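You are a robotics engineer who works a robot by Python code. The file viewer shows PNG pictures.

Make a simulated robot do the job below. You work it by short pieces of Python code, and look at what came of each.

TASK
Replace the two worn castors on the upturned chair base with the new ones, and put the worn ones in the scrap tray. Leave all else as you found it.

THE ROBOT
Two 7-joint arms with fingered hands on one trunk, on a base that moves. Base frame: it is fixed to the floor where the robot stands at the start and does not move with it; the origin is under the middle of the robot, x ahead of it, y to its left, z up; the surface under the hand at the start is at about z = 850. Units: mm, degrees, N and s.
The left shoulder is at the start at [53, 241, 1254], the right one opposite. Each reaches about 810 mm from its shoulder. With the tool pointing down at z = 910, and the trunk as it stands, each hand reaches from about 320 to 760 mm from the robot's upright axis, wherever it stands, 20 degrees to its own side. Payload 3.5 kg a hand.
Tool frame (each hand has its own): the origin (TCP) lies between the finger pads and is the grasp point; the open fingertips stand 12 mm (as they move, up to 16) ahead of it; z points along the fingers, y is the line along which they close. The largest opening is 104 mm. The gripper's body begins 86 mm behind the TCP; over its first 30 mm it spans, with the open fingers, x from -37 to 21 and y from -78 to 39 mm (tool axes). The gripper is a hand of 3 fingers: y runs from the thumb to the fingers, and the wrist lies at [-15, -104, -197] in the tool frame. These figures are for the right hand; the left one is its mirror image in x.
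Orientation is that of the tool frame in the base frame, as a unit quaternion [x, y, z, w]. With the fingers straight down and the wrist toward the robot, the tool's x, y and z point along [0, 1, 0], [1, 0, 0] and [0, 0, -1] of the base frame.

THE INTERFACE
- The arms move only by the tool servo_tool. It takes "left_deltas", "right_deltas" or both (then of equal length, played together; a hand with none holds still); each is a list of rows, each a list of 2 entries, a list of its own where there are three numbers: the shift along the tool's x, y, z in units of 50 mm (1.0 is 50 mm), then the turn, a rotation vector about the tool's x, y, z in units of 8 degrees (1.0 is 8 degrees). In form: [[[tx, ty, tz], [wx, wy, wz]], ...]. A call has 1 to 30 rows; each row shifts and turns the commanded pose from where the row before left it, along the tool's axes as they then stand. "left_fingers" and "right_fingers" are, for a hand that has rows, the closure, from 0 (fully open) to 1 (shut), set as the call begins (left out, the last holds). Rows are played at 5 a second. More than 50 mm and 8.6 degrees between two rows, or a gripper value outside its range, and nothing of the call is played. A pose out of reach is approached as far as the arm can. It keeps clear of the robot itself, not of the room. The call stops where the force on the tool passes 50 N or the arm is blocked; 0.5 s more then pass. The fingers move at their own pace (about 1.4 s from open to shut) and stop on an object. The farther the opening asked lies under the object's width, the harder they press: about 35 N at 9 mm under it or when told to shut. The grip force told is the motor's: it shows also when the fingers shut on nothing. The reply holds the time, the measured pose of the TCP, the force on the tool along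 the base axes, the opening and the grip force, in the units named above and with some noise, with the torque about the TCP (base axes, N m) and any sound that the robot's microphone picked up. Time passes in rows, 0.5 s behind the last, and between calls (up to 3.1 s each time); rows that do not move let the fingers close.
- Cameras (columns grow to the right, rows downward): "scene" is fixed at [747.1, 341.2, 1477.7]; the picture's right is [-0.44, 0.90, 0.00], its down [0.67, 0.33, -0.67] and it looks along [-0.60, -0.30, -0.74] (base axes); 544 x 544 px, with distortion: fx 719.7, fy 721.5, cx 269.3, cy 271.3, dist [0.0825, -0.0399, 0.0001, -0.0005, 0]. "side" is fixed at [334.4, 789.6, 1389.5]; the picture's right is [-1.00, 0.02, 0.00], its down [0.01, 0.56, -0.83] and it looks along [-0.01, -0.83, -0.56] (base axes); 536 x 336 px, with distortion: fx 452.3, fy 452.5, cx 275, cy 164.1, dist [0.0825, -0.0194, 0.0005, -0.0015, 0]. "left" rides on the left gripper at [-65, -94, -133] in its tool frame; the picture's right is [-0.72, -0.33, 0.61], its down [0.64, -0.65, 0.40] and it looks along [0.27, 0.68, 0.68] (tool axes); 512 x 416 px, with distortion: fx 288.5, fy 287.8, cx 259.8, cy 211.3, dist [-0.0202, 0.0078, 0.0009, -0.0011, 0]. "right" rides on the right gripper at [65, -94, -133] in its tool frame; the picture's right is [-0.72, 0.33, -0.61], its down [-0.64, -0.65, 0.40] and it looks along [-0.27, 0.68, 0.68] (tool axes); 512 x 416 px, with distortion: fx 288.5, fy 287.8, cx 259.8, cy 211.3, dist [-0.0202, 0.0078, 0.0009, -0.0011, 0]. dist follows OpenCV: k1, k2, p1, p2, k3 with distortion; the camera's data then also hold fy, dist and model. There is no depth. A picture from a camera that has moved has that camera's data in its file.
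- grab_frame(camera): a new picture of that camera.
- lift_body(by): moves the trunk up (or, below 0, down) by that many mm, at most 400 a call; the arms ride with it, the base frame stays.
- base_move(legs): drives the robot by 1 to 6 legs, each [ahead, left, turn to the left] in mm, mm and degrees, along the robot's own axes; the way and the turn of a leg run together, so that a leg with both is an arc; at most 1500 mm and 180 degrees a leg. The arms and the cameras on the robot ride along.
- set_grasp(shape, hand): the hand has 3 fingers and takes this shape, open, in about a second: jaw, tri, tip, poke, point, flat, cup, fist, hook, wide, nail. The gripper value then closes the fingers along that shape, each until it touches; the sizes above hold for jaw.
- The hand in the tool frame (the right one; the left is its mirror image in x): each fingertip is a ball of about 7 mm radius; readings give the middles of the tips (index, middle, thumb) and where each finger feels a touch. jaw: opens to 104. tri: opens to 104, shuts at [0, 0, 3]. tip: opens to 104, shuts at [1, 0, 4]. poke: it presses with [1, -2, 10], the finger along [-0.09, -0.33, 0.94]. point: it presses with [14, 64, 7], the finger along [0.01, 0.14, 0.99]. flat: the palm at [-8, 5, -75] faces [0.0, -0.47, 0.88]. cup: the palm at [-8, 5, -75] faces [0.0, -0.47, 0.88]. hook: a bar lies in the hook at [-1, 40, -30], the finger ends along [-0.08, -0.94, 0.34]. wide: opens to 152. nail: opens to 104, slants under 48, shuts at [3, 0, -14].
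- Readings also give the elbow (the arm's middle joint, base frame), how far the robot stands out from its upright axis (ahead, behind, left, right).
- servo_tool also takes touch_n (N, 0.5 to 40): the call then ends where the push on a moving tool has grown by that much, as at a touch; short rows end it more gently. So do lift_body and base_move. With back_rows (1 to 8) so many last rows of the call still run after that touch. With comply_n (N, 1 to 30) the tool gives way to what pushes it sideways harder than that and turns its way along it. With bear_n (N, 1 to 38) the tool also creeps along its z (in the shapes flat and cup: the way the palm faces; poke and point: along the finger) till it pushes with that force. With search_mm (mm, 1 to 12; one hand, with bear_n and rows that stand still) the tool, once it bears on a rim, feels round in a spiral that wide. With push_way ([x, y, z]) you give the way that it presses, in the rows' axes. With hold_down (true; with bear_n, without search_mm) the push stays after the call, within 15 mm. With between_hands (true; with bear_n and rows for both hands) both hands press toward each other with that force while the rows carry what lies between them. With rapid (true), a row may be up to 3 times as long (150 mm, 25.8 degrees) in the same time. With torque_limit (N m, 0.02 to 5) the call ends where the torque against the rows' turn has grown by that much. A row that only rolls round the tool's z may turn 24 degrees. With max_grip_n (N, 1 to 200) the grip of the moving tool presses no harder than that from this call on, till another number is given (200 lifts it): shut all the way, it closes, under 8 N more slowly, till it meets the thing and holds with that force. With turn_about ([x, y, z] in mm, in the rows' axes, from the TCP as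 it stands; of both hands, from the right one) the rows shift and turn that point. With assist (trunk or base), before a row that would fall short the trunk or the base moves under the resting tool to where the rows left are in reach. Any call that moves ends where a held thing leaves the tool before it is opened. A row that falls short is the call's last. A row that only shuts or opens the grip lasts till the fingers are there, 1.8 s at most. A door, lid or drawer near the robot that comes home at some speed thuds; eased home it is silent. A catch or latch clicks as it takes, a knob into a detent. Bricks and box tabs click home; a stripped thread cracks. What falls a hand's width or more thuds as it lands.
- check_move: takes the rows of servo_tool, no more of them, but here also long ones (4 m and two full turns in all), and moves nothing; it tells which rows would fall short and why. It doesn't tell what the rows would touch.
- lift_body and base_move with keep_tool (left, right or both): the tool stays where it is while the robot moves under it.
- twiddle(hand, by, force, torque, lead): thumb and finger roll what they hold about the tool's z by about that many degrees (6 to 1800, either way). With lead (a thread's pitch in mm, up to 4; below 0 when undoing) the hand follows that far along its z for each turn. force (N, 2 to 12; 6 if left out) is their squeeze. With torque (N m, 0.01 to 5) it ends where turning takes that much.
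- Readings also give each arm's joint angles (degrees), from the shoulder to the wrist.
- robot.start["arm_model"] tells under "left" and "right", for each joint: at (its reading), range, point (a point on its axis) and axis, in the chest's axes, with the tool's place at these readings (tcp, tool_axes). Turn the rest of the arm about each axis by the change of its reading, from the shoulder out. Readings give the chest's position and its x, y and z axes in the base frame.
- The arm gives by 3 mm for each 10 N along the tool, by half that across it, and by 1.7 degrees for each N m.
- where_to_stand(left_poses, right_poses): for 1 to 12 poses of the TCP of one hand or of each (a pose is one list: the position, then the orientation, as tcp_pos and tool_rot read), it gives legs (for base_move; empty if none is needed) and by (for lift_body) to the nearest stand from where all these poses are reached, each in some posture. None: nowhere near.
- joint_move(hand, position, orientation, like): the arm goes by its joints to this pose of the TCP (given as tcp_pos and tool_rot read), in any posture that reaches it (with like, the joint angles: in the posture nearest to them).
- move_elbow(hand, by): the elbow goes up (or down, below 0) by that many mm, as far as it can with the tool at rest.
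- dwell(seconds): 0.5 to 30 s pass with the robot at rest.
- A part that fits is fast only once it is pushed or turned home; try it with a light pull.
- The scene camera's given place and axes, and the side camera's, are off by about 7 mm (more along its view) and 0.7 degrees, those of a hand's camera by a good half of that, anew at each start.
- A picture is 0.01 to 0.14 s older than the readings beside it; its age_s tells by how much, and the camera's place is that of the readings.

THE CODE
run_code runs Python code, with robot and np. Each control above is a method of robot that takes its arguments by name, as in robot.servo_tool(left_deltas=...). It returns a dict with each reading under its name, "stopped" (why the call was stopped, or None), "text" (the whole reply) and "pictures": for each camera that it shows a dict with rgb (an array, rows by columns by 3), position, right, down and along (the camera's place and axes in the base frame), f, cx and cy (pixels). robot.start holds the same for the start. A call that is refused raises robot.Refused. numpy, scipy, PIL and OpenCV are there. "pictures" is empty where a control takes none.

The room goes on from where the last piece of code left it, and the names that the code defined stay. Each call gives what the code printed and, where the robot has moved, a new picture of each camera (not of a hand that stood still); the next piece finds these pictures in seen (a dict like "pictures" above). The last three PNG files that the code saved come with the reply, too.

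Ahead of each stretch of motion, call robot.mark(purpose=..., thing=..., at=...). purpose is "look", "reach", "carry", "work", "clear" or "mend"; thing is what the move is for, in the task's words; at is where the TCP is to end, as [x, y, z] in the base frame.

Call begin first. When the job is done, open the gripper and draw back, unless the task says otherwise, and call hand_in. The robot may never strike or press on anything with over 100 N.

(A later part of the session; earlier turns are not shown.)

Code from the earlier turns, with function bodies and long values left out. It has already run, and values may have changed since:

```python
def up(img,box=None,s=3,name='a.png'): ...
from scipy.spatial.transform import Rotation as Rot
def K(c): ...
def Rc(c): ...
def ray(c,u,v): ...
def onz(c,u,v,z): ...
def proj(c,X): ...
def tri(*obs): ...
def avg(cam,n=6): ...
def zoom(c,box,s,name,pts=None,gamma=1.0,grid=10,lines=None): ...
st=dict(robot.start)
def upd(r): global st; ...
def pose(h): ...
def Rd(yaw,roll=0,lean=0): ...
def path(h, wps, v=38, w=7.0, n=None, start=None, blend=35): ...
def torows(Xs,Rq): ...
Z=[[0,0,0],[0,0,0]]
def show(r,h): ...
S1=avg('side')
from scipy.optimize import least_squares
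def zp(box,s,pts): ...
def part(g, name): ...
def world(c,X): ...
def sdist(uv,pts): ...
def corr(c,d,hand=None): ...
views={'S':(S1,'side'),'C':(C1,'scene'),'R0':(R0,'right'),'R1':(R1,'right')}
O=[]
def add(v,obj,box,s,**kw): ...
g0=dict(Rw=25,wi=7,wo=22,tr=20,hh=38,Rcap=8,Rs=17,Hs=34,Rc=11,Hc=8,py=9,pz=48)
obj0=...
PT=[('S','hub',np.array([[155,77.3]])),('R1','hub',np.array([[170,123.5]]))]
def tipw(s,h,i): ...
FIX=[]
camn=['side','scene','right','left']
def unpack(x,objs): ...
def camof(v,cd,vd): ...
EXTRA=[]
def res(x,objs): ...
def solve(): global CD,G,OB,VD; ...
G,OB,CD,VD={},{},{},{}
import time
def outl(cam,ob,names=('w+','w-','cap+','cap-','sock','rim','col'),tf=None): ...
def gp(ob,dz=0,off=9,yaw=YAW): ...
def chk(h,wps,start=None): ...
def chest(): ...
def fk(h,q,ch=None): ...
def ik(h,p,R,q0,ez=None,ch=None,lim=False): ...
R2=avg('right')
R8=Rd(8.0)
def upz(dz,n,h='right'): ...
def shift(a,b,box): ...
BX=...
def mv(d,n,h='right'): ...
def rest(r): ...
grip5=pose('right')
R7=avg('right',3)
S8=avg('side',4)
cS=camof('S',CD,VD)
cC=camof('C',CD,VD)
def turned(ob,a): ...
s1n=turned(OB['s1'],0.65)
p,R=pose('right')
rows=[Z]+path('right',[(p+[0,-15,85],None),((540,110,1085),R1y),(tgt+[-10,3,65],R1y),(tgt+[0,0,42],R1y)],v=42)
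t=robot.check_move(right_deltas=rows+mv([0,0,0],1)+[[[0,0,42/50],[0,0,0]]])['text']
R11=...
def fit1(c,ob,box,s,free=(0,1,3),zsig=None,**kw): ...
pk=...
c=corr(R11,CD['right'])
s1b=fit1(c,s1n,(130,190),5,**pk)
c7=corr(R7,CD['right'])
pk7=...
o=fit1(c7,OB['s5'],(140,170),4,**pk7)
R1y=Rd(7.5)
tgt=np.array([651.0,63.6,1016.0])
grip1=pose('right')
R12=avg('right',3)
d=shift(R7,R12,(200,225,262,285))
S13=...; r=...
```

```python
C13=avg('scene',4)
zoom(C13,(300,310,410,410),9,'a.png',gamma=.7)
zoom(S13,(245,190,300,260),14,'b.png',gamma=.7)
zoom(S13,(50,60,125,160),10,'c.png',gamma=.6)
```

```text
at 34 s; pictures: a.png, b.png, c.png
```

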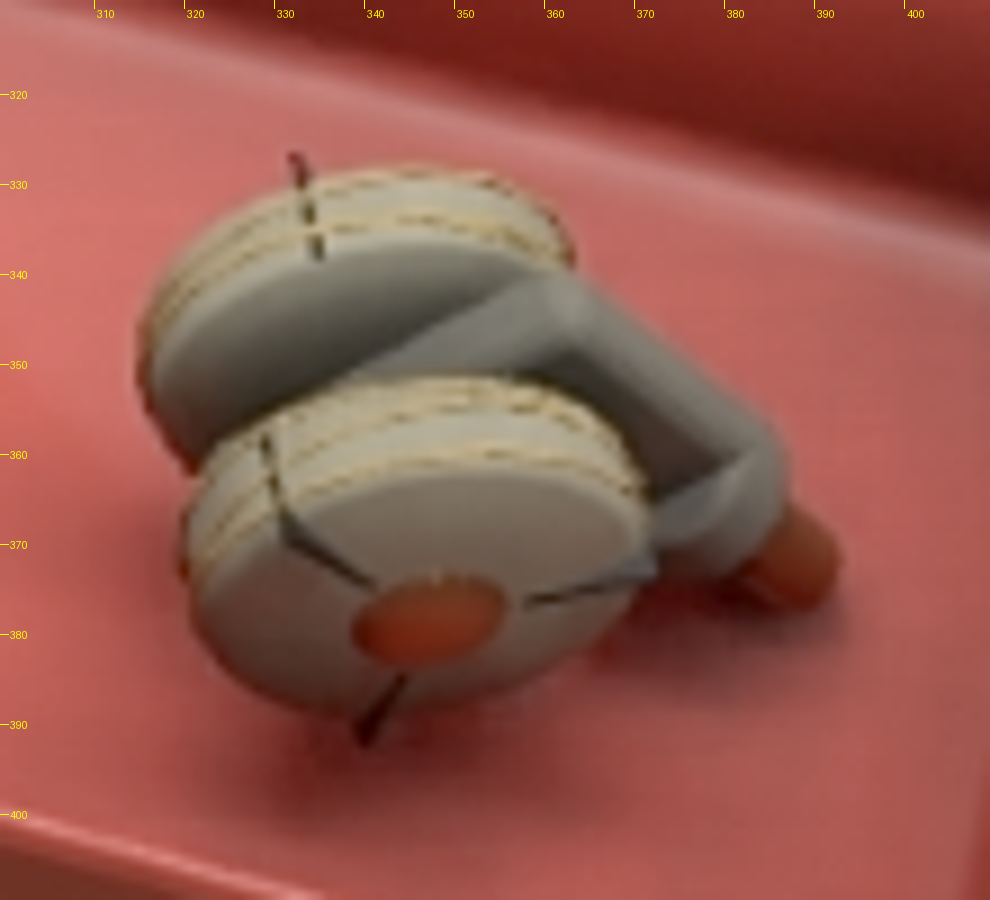

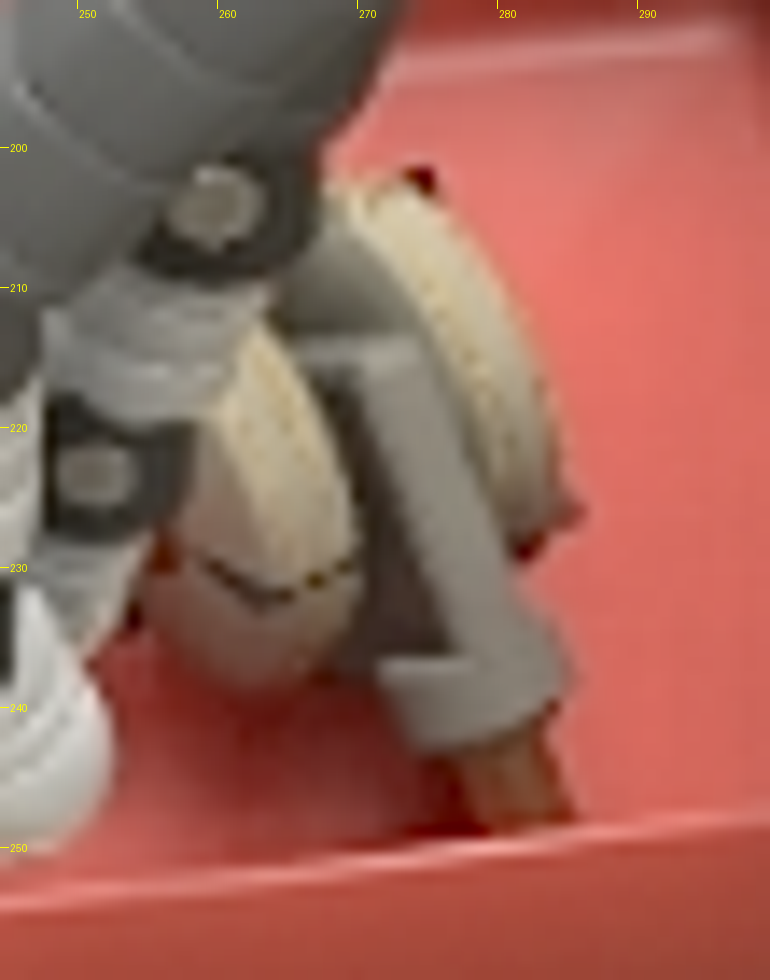

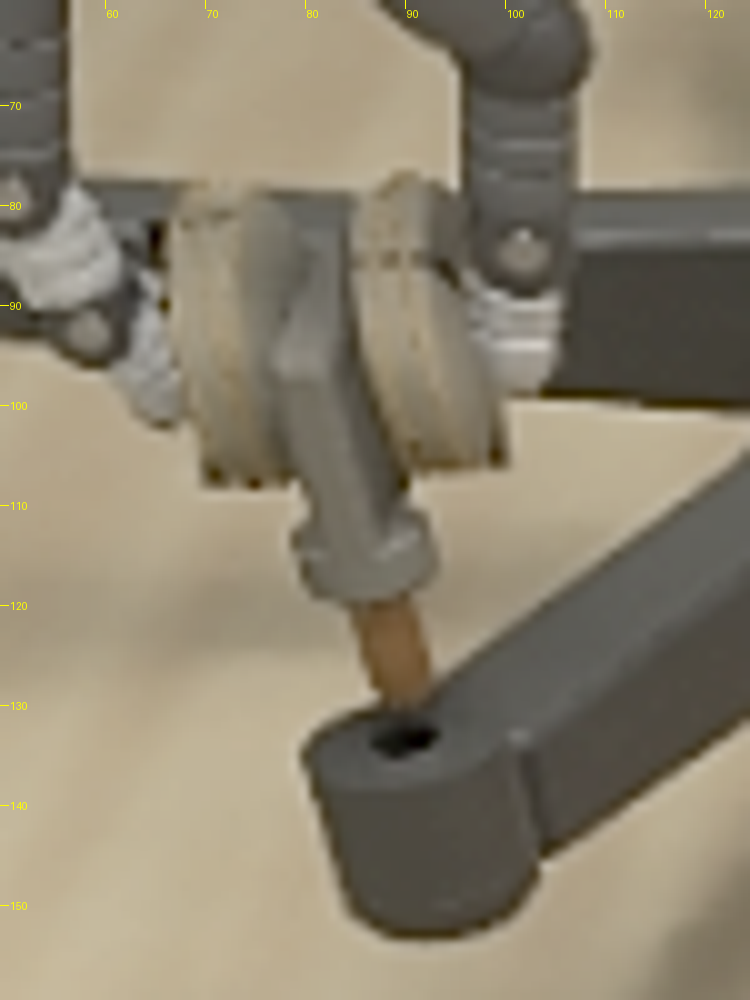

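```python
print('cap',tri((cC,347.3,378.5),(cS,255.5,228.5)))
Rt2=Rd(38,roll=15); xt2=Rd(38).apply([1,0,0])
fin=np.array([339,154,890.]); hov=fin+xt2*18+[0,0,42]
p,R=pose('right')
rows=path('right',[(p+[-5,0,35],None),((480,125,1075),None),(hov+[20,-5,75],Rt2),(hov,Rt2)],v=40)
t=robot.check_move(right_deltas=rows)['text']; print(len(rows),t)
if t.startswith('every'):
    robot.mark(purpose="carry",thing="second worn castor to the scrap tray",at=fin.tolist())
    r=upd(robot.servo_tool(right_deltas=rows)); show(r,'right'); rest(r)
    print(fk('right',st['right_joint angles'])[2])
```

```text
cap (array([356.8, 235.7, 881.7]), [0.5, 0.5])
13 every row is in reach
right fingertips at the last pose, as now bent (base frame): [[343.0, 191.0, 929.0], [354.0, 179.0, 924.0], [307.0, 153.0, 928.0]]
stopped: None | t 37.1
right {'tcp_pos': [329.8, 168.9, 931.2], 'tool_rot': [0.438, 0.89, 0.055, -0.118], 'wrist_force': [-1.4, -1.2, -1.2], 'ft_torque': [0.0, 0.02, 0.01], 'opening': 32.2, 'finger_force': 34.7, 'shape': 'jaw', 'fingertips': [[7.1, 25.3, 4.1], [-10.2, 26.2, 3.9], [-0.4, -27.5, 2.4]], 'touch': [[6.8, 21.4, 4.8], [-11.0, 22.0, 4.8], [0.7, -22.7, 2.3]], 'joint angles': [75.8, 1.6, -99.8, 104.6, -144.3, 61.5, -97.2], 'elbow': [335.2, -222.5, 1149.2]}
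['time_s: 37.1']
[array([  51.4, -173.6, 1254.7]), array([  51.4, -240.6, 1254.7]), array([ 136.8, -243.1, 1224.7]), array([ 335. , -220.7, 1149.7]), array([ 337.1, -128.9, 1132.1]), array([ 286.5,   52.9, 1116.9]), array([ 305.7,   82.1, 1074.3])]
at 37 s; pictures: scene, right, side
```

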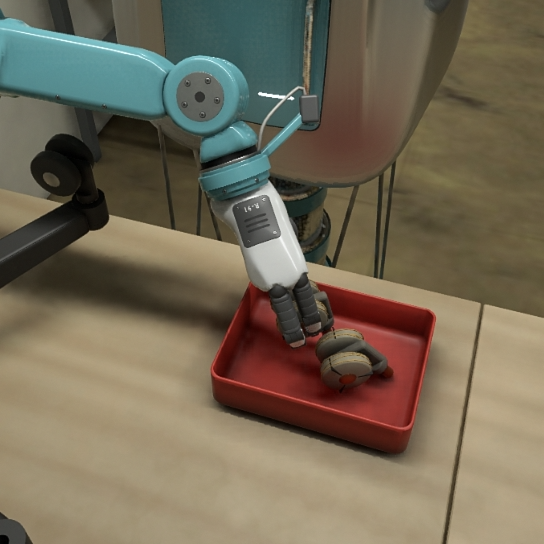

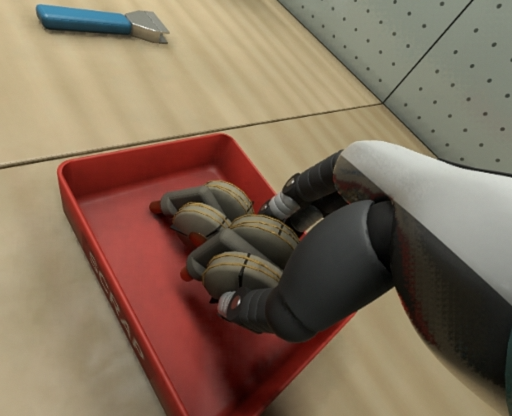

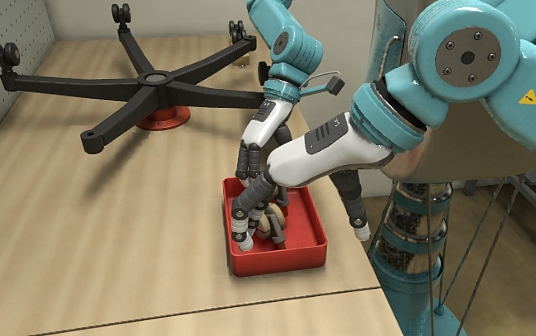

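```python
r=upd(robot.move_elbow(hand='right',by=80)); print(r['right_elbow'])
p,R=pose('right')
rows=path('right',[(p+[0,0,-12],None),(fin+[0,0,-2],None)],v=7,blend=8)
r=upd(robot.servo_tool(right_deltas=rows,touch_n=5)); show(r,'right'); rest(r)
print(fk('right',st['right_joint angles'])[2])
```

```text
[353.6, -197.1, 1223.6]
stopped: stopped in row 9 (right hand): the force on the tool changed by as much as was asked; the commanded pose now lies on the row's line, as far along as the tool got | t 40.9
right {'tcp_pos': [337.4, 155.5, 891.5], 'tool_rot': [0.437, 0.89, 0.059, -0.115], 'wrist_force': [0.1, -0.7, 1.9], 'ft_torque': [-0.04, 0.01, -0.03], 'opening': 32.2, 'finger_force': 34.9, 'shape': 'jaw', 'fingertips': [[7.1, 25.3, 4.1], [-10.2, 26.2, 3.9], [1.2, -27.0, 3.2]], 'touch': [[6.6, 20.8, 3.4], [-9.9, 21.8, 3.8], [0.8, -22.9, 2.9]], 'joint angles': [82.4, 0.7, -112.7, 102.1, -147.7, 50.7, -85.6], 'elbow': [345.6, -215.7, 1174.2]}
['time_s: 40.9', "stopped in row 9 (right hand): the force on the tool changed by as much as was asked; the commanded pose now lies on the row's line, as far along as the tool got"]
[array([  52.8, -173.7, 1254.8]), array([  52.8, -240.7, 1254.8]), array([ 141.1, -241.8, 1234.7]), array([ 344.8, -217.9, 1176.9]), array([ 347. , -132.1, 1139.5]), array([ 294.4,   39.1, 1078.3]), array([ 313.8,   68.4, 1035.9])]
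at 41 s; pictures: scene, right, side
```

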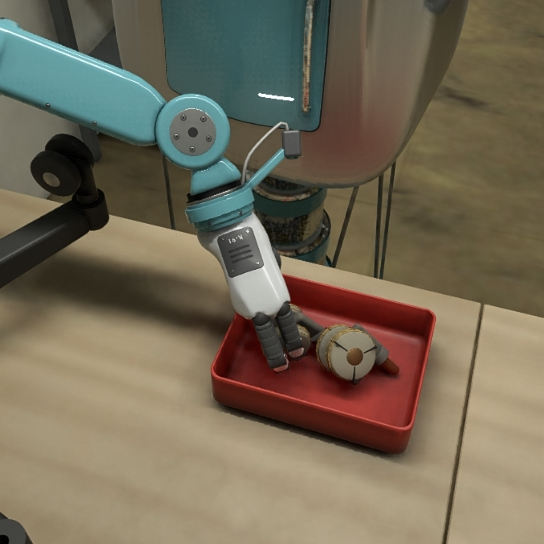

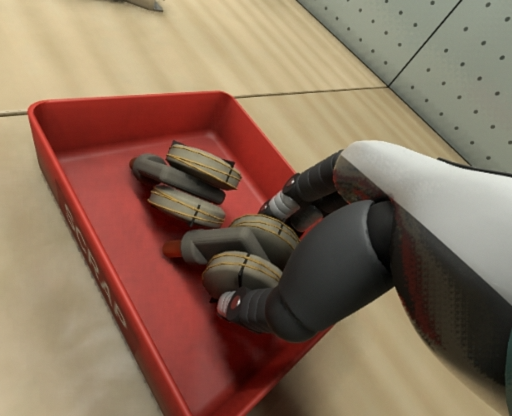

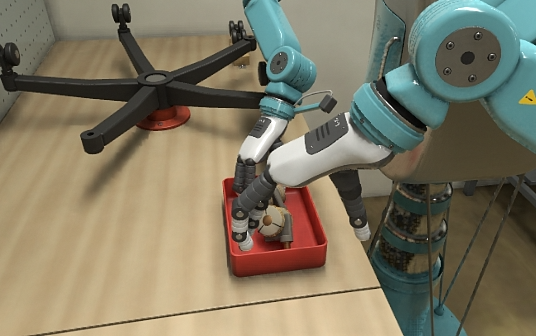

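```python
qn=np.array(st['right_joint angles'])
RA=Rd(25,roll=15)
for pA in ([380,90,1080],[400,20,1110]):
  qA,e,el=ik('right',np.array(pA,float),RA,qn,1230,lim=True); print('A',pA,qA,round(e,1),el)
  for dz in (150,200):
    for qs,ez in (([20,95,-25,82,115,-50,-25],1270),([70,85,-80,82,100,-60,-25],1250),([120,85,-115,82,95,-60,-25],1230)):
        pB=gp(OB['n1'],dz+2,off=0,yaw=8)
        qB,e,el=ik('right',pB,R8,np.array(qs,float),ez,lim=True)
        tr=[fk('right',qA+(qB-qA)*u) for u in np.linspace(0,1,21)]
        Pp=np.array([t[0] for t in tr]); d=(pB-pA)/np.linalg.norm(pB-pA); dev=np.linalg.norm((Pp-pA)-np.outer((Pp-pA)@d,d),axis=1)
        print('  B',dz,qB,round(e,1),el,'dev',dev.max().round(),'zmin',Pp[:,2].min().round(),'zmax',Pp[:,2].max().round(),'xmax',Pp[:,0].max().round(),'ymin',Pp[:,1].min().round())
print(Pp[::2])
```

```text
A [380, 90, 1080] [  89.8   14.5  -82.7  118.7 -126.1   77.7  -94.8] 0.0 [ 351.  -288.5 1230. ]
  B 150 [ 58.3  95.3 -55.8  81.2 109.1 -53.8 -26.5] 0.0 [  59.2 -543.2 1270.2] dev 300.0 zmin 1054.0 zmax 1260.0 xmax 670.0 ymin -609.0
  B 150 [ 109.9   94.4 -102.    81.2  103.2  -58.3  -25. ] 0.0 [  59.1 -543.6 1250.3] dev 350.0 zmin 1064.0 zmax 1304.0 xmax 680.0 ymin -617.0
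  B 150 [ 150.3   96.7 -136.7   81.2   97.6  -62.9  -24. ] 0.0 [  61.1 -542.6 1230.1] dev 393.0 zmin 1064.0 zmax 1369.0 xmax 663.0 ymin -654.0
  B 200 [ 64.2  94.2 -50.8  80.1 104.8 -64.1 -23.5] 0.0 [  62.3 -543.1 1270.3] dev 326.0 zmin 1080.0 zmax 1307.0 xmax 678.0 ymin -615.0
  B 200 [ 132.5   93.5 -113.5   80.1   99.1  -68.7  -22.5] 0.0 [  66.1 -543.4 1250.5] dev 385.0 zmin 1078.0 zmax 1381.0 xmax 674.0 ymin -636.0
  B 200 [ 170.    96.2 -145.7   80.1   94.1  -73.   -21.9] 0.0 [  71.4 -542.3 1232.6] dev 422.0 zmin 1077.0 zmax 1452.0 xmax 647.0 ymin -679.0
A [400, 20, 1110] [  88.6   27.5  -74.4  123.9 -118.7   78.5 -104.7] 0.0 [ 332.2 -355.4 1230. ]
  B 150 [ 58.3  95.3 -55.8  81.2 109.1 -53.8 -26.5] 0.0 [  59.2 -543.2 1270.2] dev 293.0 zmin 1059.0 zmax 1296.0 xmax 656.0 ymin -612.0
  B 150 [ 109.9   94.4 -102.    81.2  103.2  -58.3  -25. ] 0.0 [  59.1 -543.6 1250.3] dev 339.0 zmin 1064.0 zmax 1334.0 xmax 663.0 ymin -621.0
  B 150 [ 150.3   96.7 -136.7   81.2   97.6  -62.9  -24. ] 0.0 [  61.1 -542.6 1230.1] dev 380.0 zmin 1064.0 zmax 1387.0 xmax 645.0 ymin -653.0
  B 200 [ 64.2  94.2 -50.8  80.1 104.8 -64.1 -23.5] 0.0 [  62.3 -543.1 1270.3] dev 317.0 zmin 1110.0 zmax 1341.0 xmax 660.0 ymin -620.0
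  B 200 [ 132.5   93.5 -113.5   80.1   99.1  -68.7  -22.5] 0.0 [  66.1 -543.4 1250.5] dev 372.0 zmin 1110.0 zmax 1405.0 xmax 655.0 ymin -638.0
  B 200 [ 170.    96.2 -145.7   80.1   94.1  -73.   -21.9] 0.0 [  71.4 -542.3 1232.6] dev 407.0 zmin 1110.0 zmax 1461.0 xmax 628.0 ymin -677.0
[[ 400.    20.  1110. ]
 [ 384.9   17.4 1125.3]
 [ 399.    16.3 1180.4]
 [ 452.3   -4.5 1266.5]
 [ 531.   -76.3 1363. ]
 [ 600.7 -213.3 1439. ]
 [ 628.  -392.5 1461. ]
 [ 602.9 -560.4 1411.8]
 [ 543.4 -661.4 1306.7]
 [ 478.2 -670.  1190.6]
 [ 424.9 -604.9 1114.3]]
at 41 s; pictures: none, as the robot has not moved
```

```python
p,R=pose('right')
pA=np.array([375,95,1105.])
robot.mark(purpose="clear",thing="second worn castor in the scrap tray",at=pA.tolist())
r=upd(robot.servo_tool(right_deltas=[Z],right_fingers=0.42)); show(r,'right')
r=upd(robot.servo_tool(right_deltas=path('right',[(p+[0,-8,70],None),(pA,Rd(28,roll=15))],v=44))); show(r,'right')
pB=gp(OB['n1'],190,off=0,yaw=8)
qB,e,el=ik('right',pB,R8,np.array([20,95,-25,82,115,-50,-25.]),1275,lim=True); print(pB,qB,e,el)
robot.mark(purpose="reach",thing="first new castor",at=gp(OB['n1'],2,off=0,yaw=8).round().tolist())
try:
    r=upd(robot.joint_move(hand='right',position=pB.tolist(),orientation=R8.as_quat().tolist(),like=qB.tolist())); show(r,'right'); rest(r)
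except robot.Refused as ex: print('refused',ex)
```

```text
stopped: None | t 42.3
right {'tcp_pos': [337.3, 155.7, 891.2], 'tool_rot': [0.437, 0.89, 0.058, -0.116], 'wrist_force': [0.8, -0.4, 0.4], 'mean force': [-0.01, 0.01, 0.66], 'ft_torque': [0.01, 0.0, 0.01], 'opening': 60.4, 'finger_force': 0.1, 'shape': 'jaw', 'fingertips': [[5.7, 36.6, 4.0], [-10.5, 37.9, 4.2], [0.3, -38.8, 2.5]], 'joint angles': [82.4, 0.7, -112.7, 102.1, -147.8, 50.7, -85.5], 'elbow': [345.2, -212.8, 1177.5]}
stopped: None | t 44.1
right {'tcp_pos': [376.2, 93.8, 1105.8], 'tool_rot': [0.51, 0.85, 0.066, -0.112], 'wrist_force': [-0.1, 1.3, 0.2], 'ft_torque': [0.01, 0.03, -0.03], 'opening': 60.4, 'finger_force': 0.1, 'shape': 'jaw', 'fingertips': [[5.7, 36.6, 4.0], [-10.5, 37.9, 4.2], [-0.6, -38.1, 2.7]], 'joint angles': [107.5, 14.9, -93.6, 117.7, -115.2, 63.8, -90.9], 'elbow': [345.3, -289.2, 1316.6]}
[ 424.9 -604.9 1102.3] [ 54.7  95.3 -45.3  80.5 107.2 -60.5 -24.6] 0.0004422529245506113 [  60.3 -542.7 1275.1]
stopped: None | t 49.9
right {'tcp_pos': [424.2, -604.7, 1102.2], 'tool_rot': [0.657, 0.754, 0.0, 0.001], 'wrist_force': [-0.5, -1.1, 0.1], 'ft_torque': [0.01, -0.01, 0.02], 'opening': 60.4, 'finger_force': 0.0, 'shape': 'jaw', 'fingertips': [[5.7, 36.6, 4.0], [-10.5, 37.9, 4.2], [-0.6, -38.1, 2.7]], 'joint angles': [61.7, 94.6, -51.3, 80.5, 105.9, -61.3, -24.1], 'elbow': [62.2, -544.6, 1270.7]}
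['time_s: 49.9']
at 50 s; pictures: scene, right, side
```

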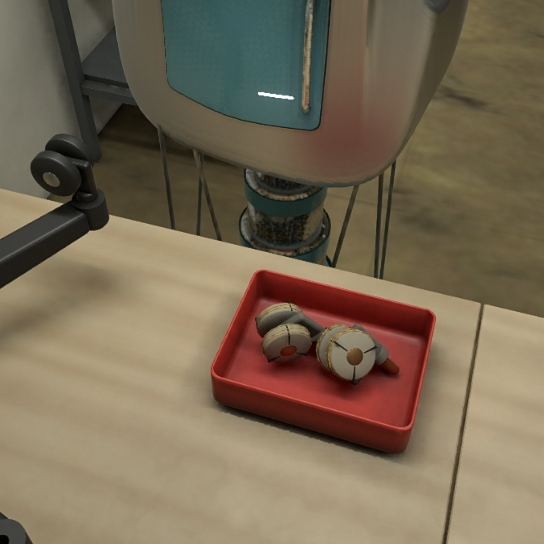

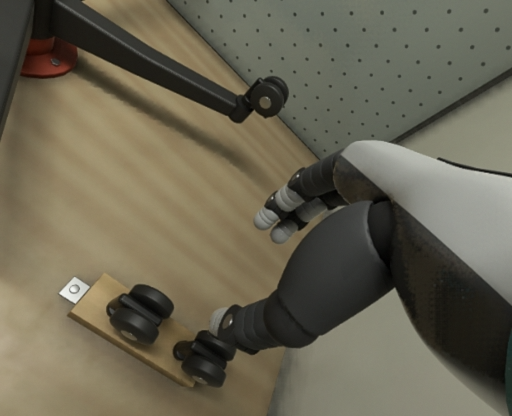

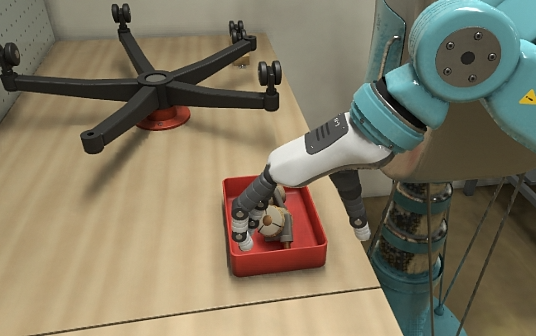

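```python
R14=avg('right',5); S14=avg('side',5); C14=avg('scene',4)
for k,b in BX.items(): print(k,shift(S1,S14,b))
c=corr(R14,CD['right'])
zoom(R14,(90,270,250,400),7,'a.png',gamma=.55,lines=sum([outl(c,OB[k],('w+','w-','cap-','col')) for k in('n1','n2')],[]))
zoom(R14,(90,270,250,400),7,'b.png',gamma=.55)
zoom(R14,(220,65,300,135),10,'c.png',gamma=.55)
```

```text
s1 [0.65, 0.16]
s2 [0.18, -0.18]
s3 [-0.55, 0.12]
s4 [-0.33, 0.28]
hub [-0.03, 0.01]
flange [0.02, -0.01]
s5 [-0.29, -0.21]
at 50 s; pictures: a.png, b.png, c.png
```

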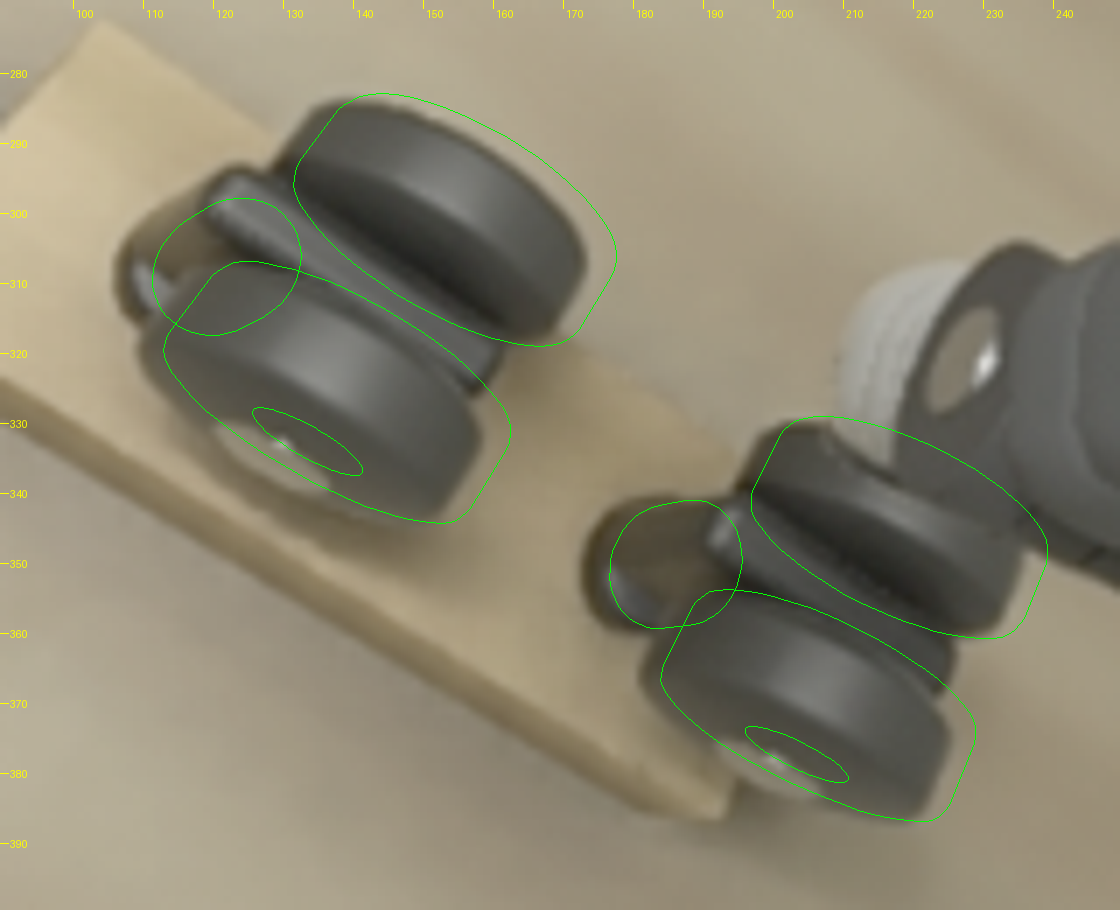

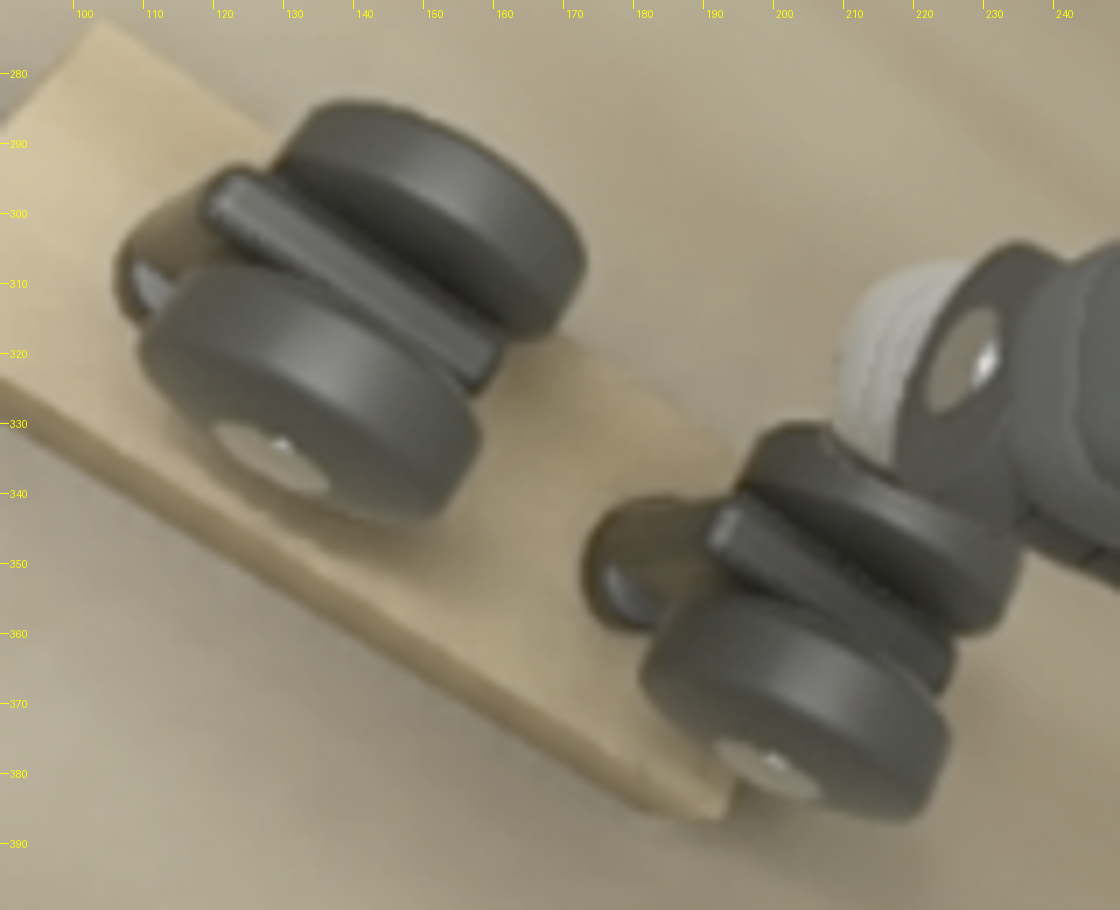

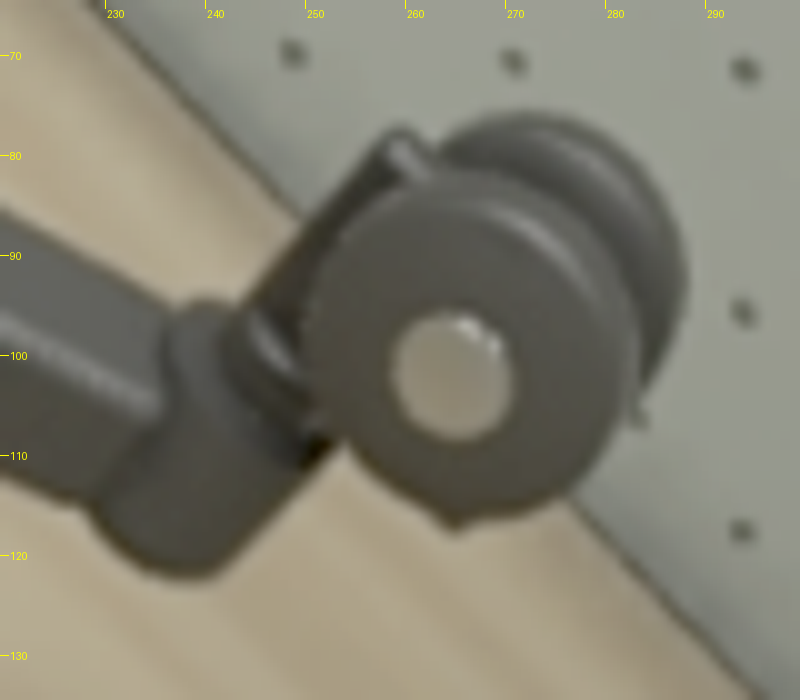

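```python
views['R14']=(R14,'right');VD['R14']=np.zeros(6)
B=(90,270)
add('R14','n1',B,7,wP=[(272,168),(305,118),(350,99),(420,111),(500,155),(560,208),(588,260),(570,305),(535,339)],wM=[(137,350),(165,305),(205,267),(260,267),(340,293),(420,348),(483,430),(465,482),(425,520),(350,515),(260,480),(180,415)],
  capM=[(213,428),(250,425),(300,455),(330,487),(290,485),(245,460)],col=[(113,275),(122,240),(125,312)],post=[(228,197)])
add('R14','n2',B,7,wP=[(738,488),(760,440),(800,421),(1022,560),(1005,612),(970,635)],wM=[(639,675),(660,635),(700,594),(760,593),(850,630),(915,680),(950,740),(935,795),(900,822),(840,815),(690,740)],
  capM=[(716,743),(750,742),(800,770),(822,795),(770,785)],col=[(581,570),(595,525),(640,497),(600,617),(635,632)],post=[(725,527)])
obj0['s3']=[735,-490,975,8]
add('R14','s3',(220,65),10,capM=[(393,372),(452,310),(513,378),(456,439)],wM=[(300,350),(335,235),(440,170),(540,190),(620,275),(640,360),(610,450),(540,510),(380,480)],wP=[(440,145),(530,112),(620,150),(687,260),(660,360)],sock=[(90,510),(130,560),(185,581),(240,555),(300,480),(210,298)])
def s3c(g,ob,cd,vd):
    h=ob['hub'][:2]; d1=ob['s1'][:2]-h
    return np.r_[(Rot.from_euler('z',216.3,degrees=True).apply([*d1,0])[:2]+h-ob['s3'][:2])/.8,(ob['s3'][2]-ob['s1'][2])/.7]
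EXTRA.append(s3c)
import inspect
_res=res
def res(x,objs):
    g,ob,cd,vd=unpack(x,objs); cams={v:camof(v,cd,vd) for v in views}; r=[]
    for v,o,p,pts in O: r.append(sdist(proj(cams[v],world(ob[o],part(g,p))),pts)/.6)
    for v,o,pts in PT: r.append((proj(cams[v],ob[o][:3])-pts).ravel()/.7)
    for v,X,uv,sg in FIX: r.append((proj(cams[v],X)[0]-uv)/sg)
    for k in camn:
        f=1 if k in('side','scene') else .55
        r.append(cd[k]/(f*np.array([4,4,6,.45,.45,.45])))
    for k in views: r.append(vd[k]/(np.array([.7,.7,.7,.12,.12,.12])*(1 if views[k][1] in('right','left') else .01)))
    r.append([(ob[k][2]-ob['s1'][2])/.5 for k in('s2','s4','s5')]+[(ob['n1'][2]-ob['n2'][2])/.3,ob['hub'][3],(ob['s4'][3]-8)/3])
    h=ob['hub'][:2]; d1=ob['s1'][:2]-h
    for k,a in(('s2',72),('s5',144),('s4',-72)):
        r.append((Rot.from_euler('z',a,degrees=True).apply([*d1,0])[:2]+h-ob[k][:2])/.7)
    r.append([(g[k]-g0[k])/10 for k in g0])
    for f in EXTRA: r.append(f(g,ob,cd,vd))
    return np.concatenate([np.ravel(a) for a in r])
CD0={k:v.copy() for k,v in CD.items()}; OB0={k:v.copy() for k,v in OB.items()}; G0=dict(G)
t=time.time();solve();print(time.time()-t)
for k in VD: print(k,np.round(VD[k],2).tolist())
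c=camof('R14',CD,VD)
zoom(R14,(90,270,250,400),6,'a.png',gamma=.55,lines=sum([outl(c,OB[k],('w+','w-','cap-','col')) for k in('n1','n2')],[]))
```

```text
rms 1.1410050828709224
{'Rw': 24.5, 'wi': 7.5, 'wo': 21.3, 'tr': 20.2, 'hh': 37.1, 'Rcap': 9.1, 'Rs': 16.8, 'Hs': 32.5, 'Rc': 9.8, 'Hc': 10.3, 'py': 7.6, 'pz': 45.1}
s1 [650.5  83.4 976.4   8.3]
s2 [329.2 -74.6 976.3   7.5]
s5 [ 380.3 -428.1  976.5    7.5]
s4 [ 900.2 -173.1  976.2    7.1]
n1 [ 420.  -582.2  875.9    8. ]
n2 [ 432.7 -671.7  875.9    8.3]
hub [ 598.7 -216.8  949.7    0. ]
s3 [ 734.7 -490.1  976.4    7.6]
side [-2.31, -1.14, 0.34, -0.18, 0.21, -0.06]
scene [-0.32, -2.14, -6.16, 0.04, 0.06, 0.04]
right [-1.22, 0.97, 0.36, -0.21, -0.4, -0.45]
left [0.0, 0.0, -0.0, 0.0, 0.0, 0.0]
68.00117039680481
S [-0.0, -0.0, 0.0, -0.0, 0.0, -0.0]
C [-0.0, -0.0, -0.0, 0.0, 0.0, 0.0]
R0 [0.13, 0.01, 0.19, 0.0, 0.02, 0.02]
R1 [-0.79, 0.23, 0.01, 0.01, -0.04, -0.02]
R2 [0.11, 0.13, -0.47, -0.11, -0.27, -0.04]
R14 [0.29, -0.29, 0.26, 0.04, 0.13, -0.04]
at 50 s; pictures: a.png
```

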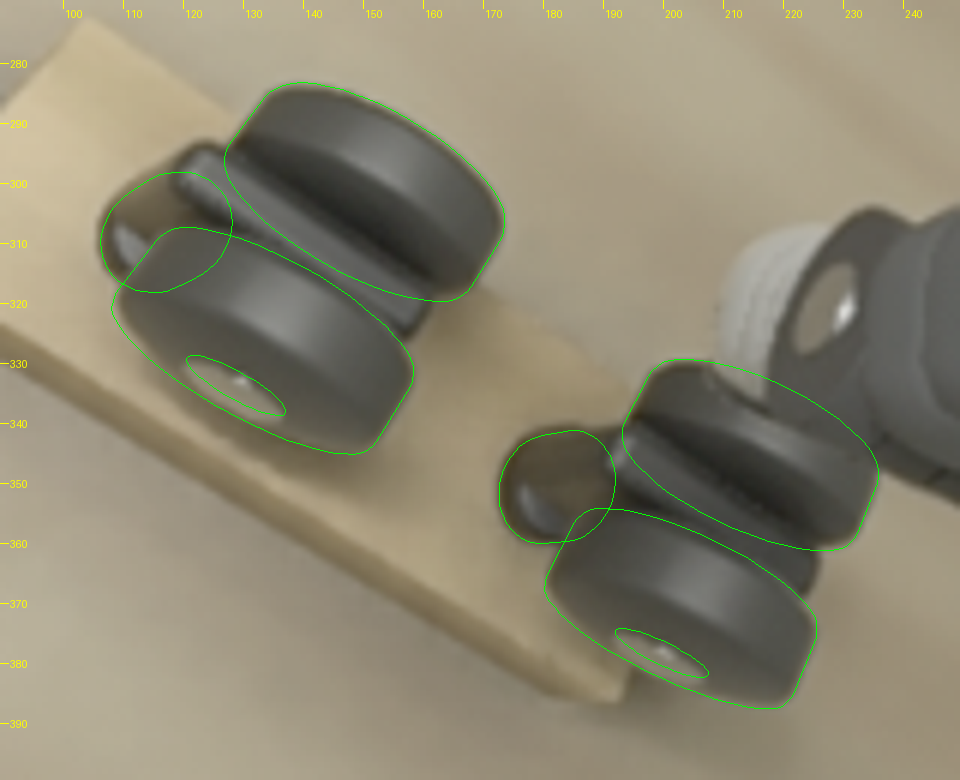

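```python
def axle(ob): return world(ob,[0,-G['tr'],G['hh']])
tgt=axle(OB['n1'])+[-.5,0.3,2.5]; print(tgt)
rows=path('right',[(tgt+[0,0,55],R8),(tgt,R8)],v=36)
t=robot.check_move(right_deltas=rows)['text']; print(len(rows),t)
if t.startswith('every'):
    r=upd(robot.servo_tool(right_deltas=rows)); show(r,'right'); rest(r)
    R15=avg('right',4); c=corr(R15,CD['right'])
    zoom(R15,(160,180,340,350),6,'a.png',gamma=.5,lines=outl(c,OB['n1'],('w+','w-','cap-','col')))
    zoom(R15,(160,180,340,350),6,'b.png',gamma=.5)
```

```text
[ 422.3 -601.8  915.6]
7 every row is in reach
right fingertips at the last pose, as now bent (base frame): [[459.0, -590.0, 912.0], [462.0, -606.0, 912.0], [385.0, -607.0, 913.0]]
stopped: None | t 51.8
right {'tcp_pos': [421.9, -602.2, 914.7], 'tool_rot': [0.656, 0.755, 0.0, 0.0], 'wrist_force': [-0.4, 0.0, -0.2], 'ft_torque': [0.02, -0.01, 0.02], 'opening': 60.4, 'finger_force': 0.0, 'shape': 'jaw', 'fingertips': [[5.7, 36.6, 4.0], [-10.5, 37.9, 4.2], [-0.6, -38.1, 2.7]], 'joint angles': [47.2, 87.9, -69.1, 75.1, 121.9, -31.3, -41.0], 'elbow': [86.2, -539.2, 1234.5]}
['time_s: 51.8']
at 52 s; pictures: scene, right, side, a.png, b.png
```

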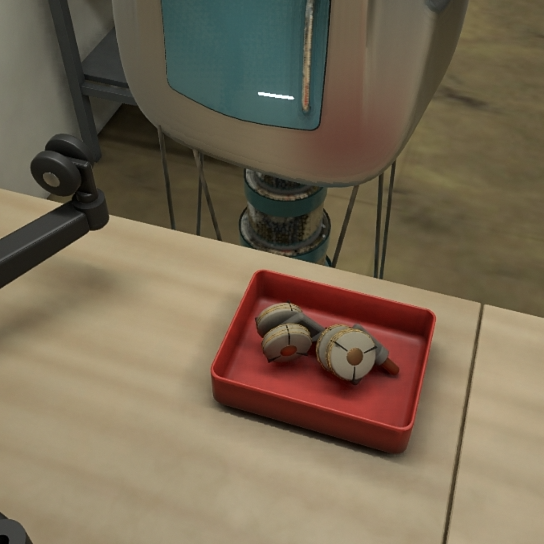

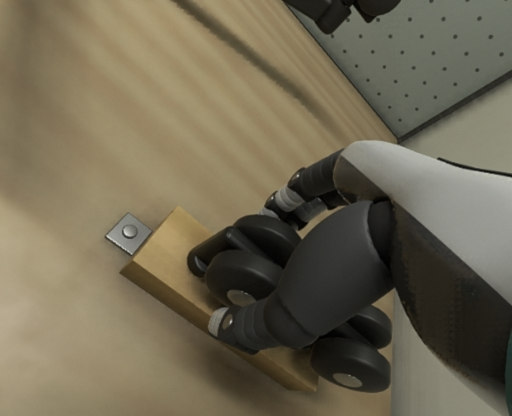

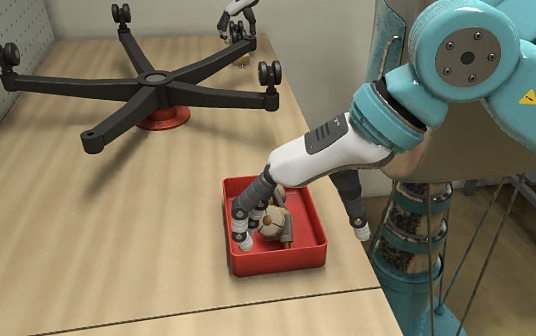

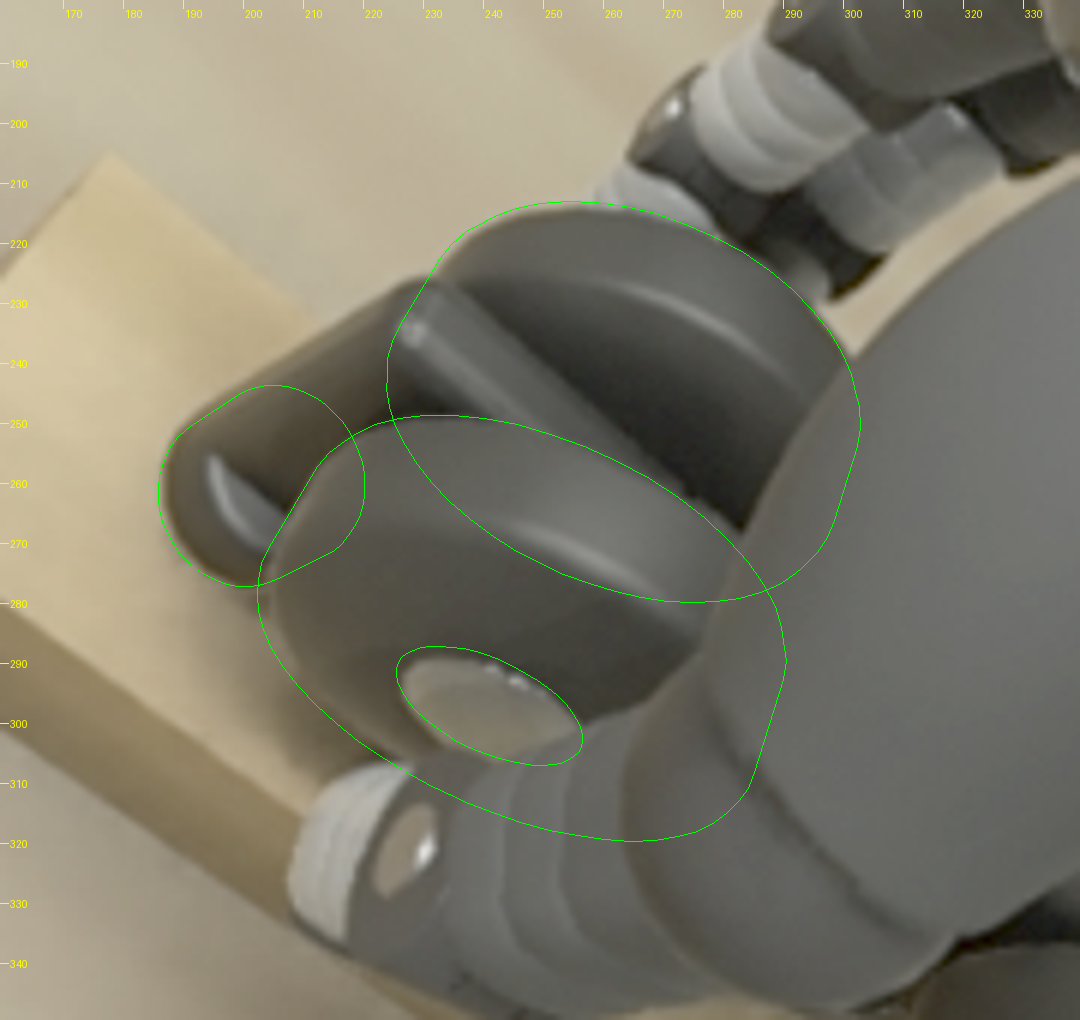

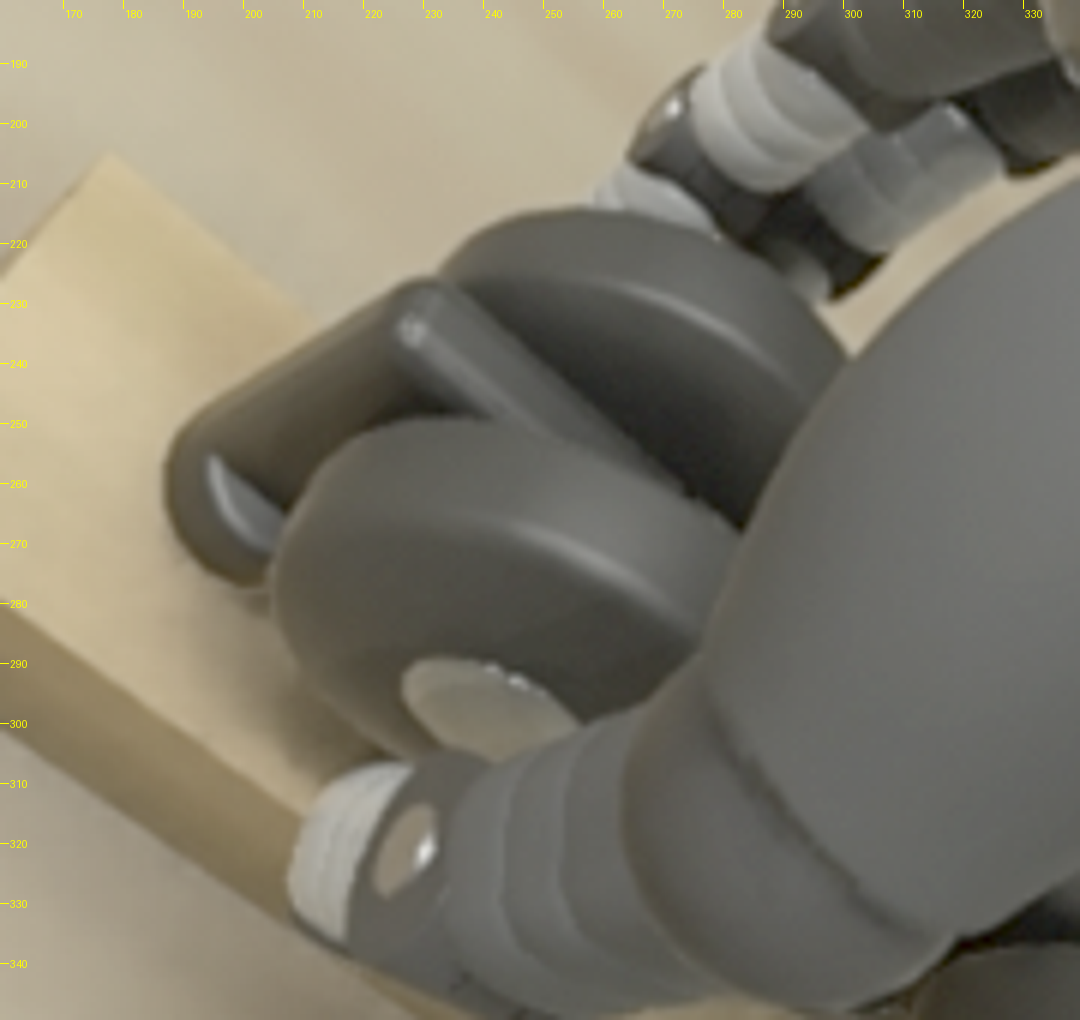

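```python
r=upd(robot.servo_tool(right_deltas=[Z],right_fingers=1.0)); show(r,'right')
R16=avg('right',3)
s5n=turned(OB['s5'],0.3); s5n[3]=8
hov=axle(s5n)+[0,0,2+22+11]; print(hov)
p,R=pose('right')
rows=mv([0,0,8],1)+mv([0,0,24],2)+path('right',[(p+[-3,10,125],R8),(hov+[8,-35,22],R8),(hov+[0,0,14],R8),(hov,R8)],v=36,start=(p+[0,0,32],R),blend=22)
t=robot.check_move(right_deltas=rows)['text']; print(len(rows),t)
if t.startswith('every') and 28<st['right_opening']<44:
    robot.mark(purpose="carry",thing="first new castor to the right-hand socket",at=(hov-[0,0,33]).round().tolist())
    r=upd(robot.servo_tool(right_deltas=rows)); show(r,'right'); rest(r)
    R17=avg('right',5);S17=avg('side',5); c=corr(R17,CD['right'])
    zoom(R17,(135,205,275,320),8,'a.png',gamma=.5)
    zoom(R16,(135,205,275,320),8,'b.png',gamma=.5)
    zoom(S17,(225,0,275,55),18,'c.png',gamma=.6)
```

```text
stopped: None | t 53.1
right {'tcp_pos': [421.7, -602.3, 914.6], 'tool_rot': [0.656, 0.755, -0.001, 0.0], 'wrist_force': [0.3, 0.1, -0.2], 'mean force': [0.1, -0.01, 0.01], 'ft_torque': [0.01, 0.03, -0.03], 'opening': 38.5, 'finger_force': 35.6, 'shape': 'jaw', 'fingertips': [[5.5, 24.6, 4.3], [-12.1, 26.5, 4.0], [0.6, -28.7, 3.6]], 'touch': [[5.8, 22.4, 4.2], [-10.9, 21.8, 4.5], [-0.4, -22.5, 4.1]], 'joint angles': [47.2, 87.9, -69.1, 75.2, 121.9, -31.3, -41.0], 'elbow': [86.2, -539.2, 1234.5]}
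[ 384.2 -449.2 1048.7]
12 every row is in reach
right fingertips at the last pose, as now bent (base frame): [[409.0, -439.0, 1046.0], [412.0, -456.0, 1046.0], [357.0, -453.0, 1047.0]]
stopped: None | t 55.9
right {'tcp_pos': [386.3, -447.3, 1050.6], 'tool_rot': [0.653, 0.757, 0.004, 0.0], 'wrist_force': [0.5, 1.0, -1.2], 'ft_torque': [-0.01, 0.0, 0.0], 'opening': 31.5, 'finger_force': 35.2, 'shape': 'jaw', 'fingertips': [[5.5, 24.6, 4.3], [-12.7, 25.9, 3.5], [0.4, -27.3, 2.9]], 'touch': [[6.5, 21.8, 4.3], [-12.1, 21.8, 4.1], [0.6, -22.4, 3.5]], 'joint angles': [51.5, 107.0, -56.2, 122.1, 86.7, -39.9, 14.6], 'elbow': [17.7, -536.0, 1310.4]}
['time_s: 55.9']
at 56 s; pictures: scene, right, side, a.png, b.png, c.png
```

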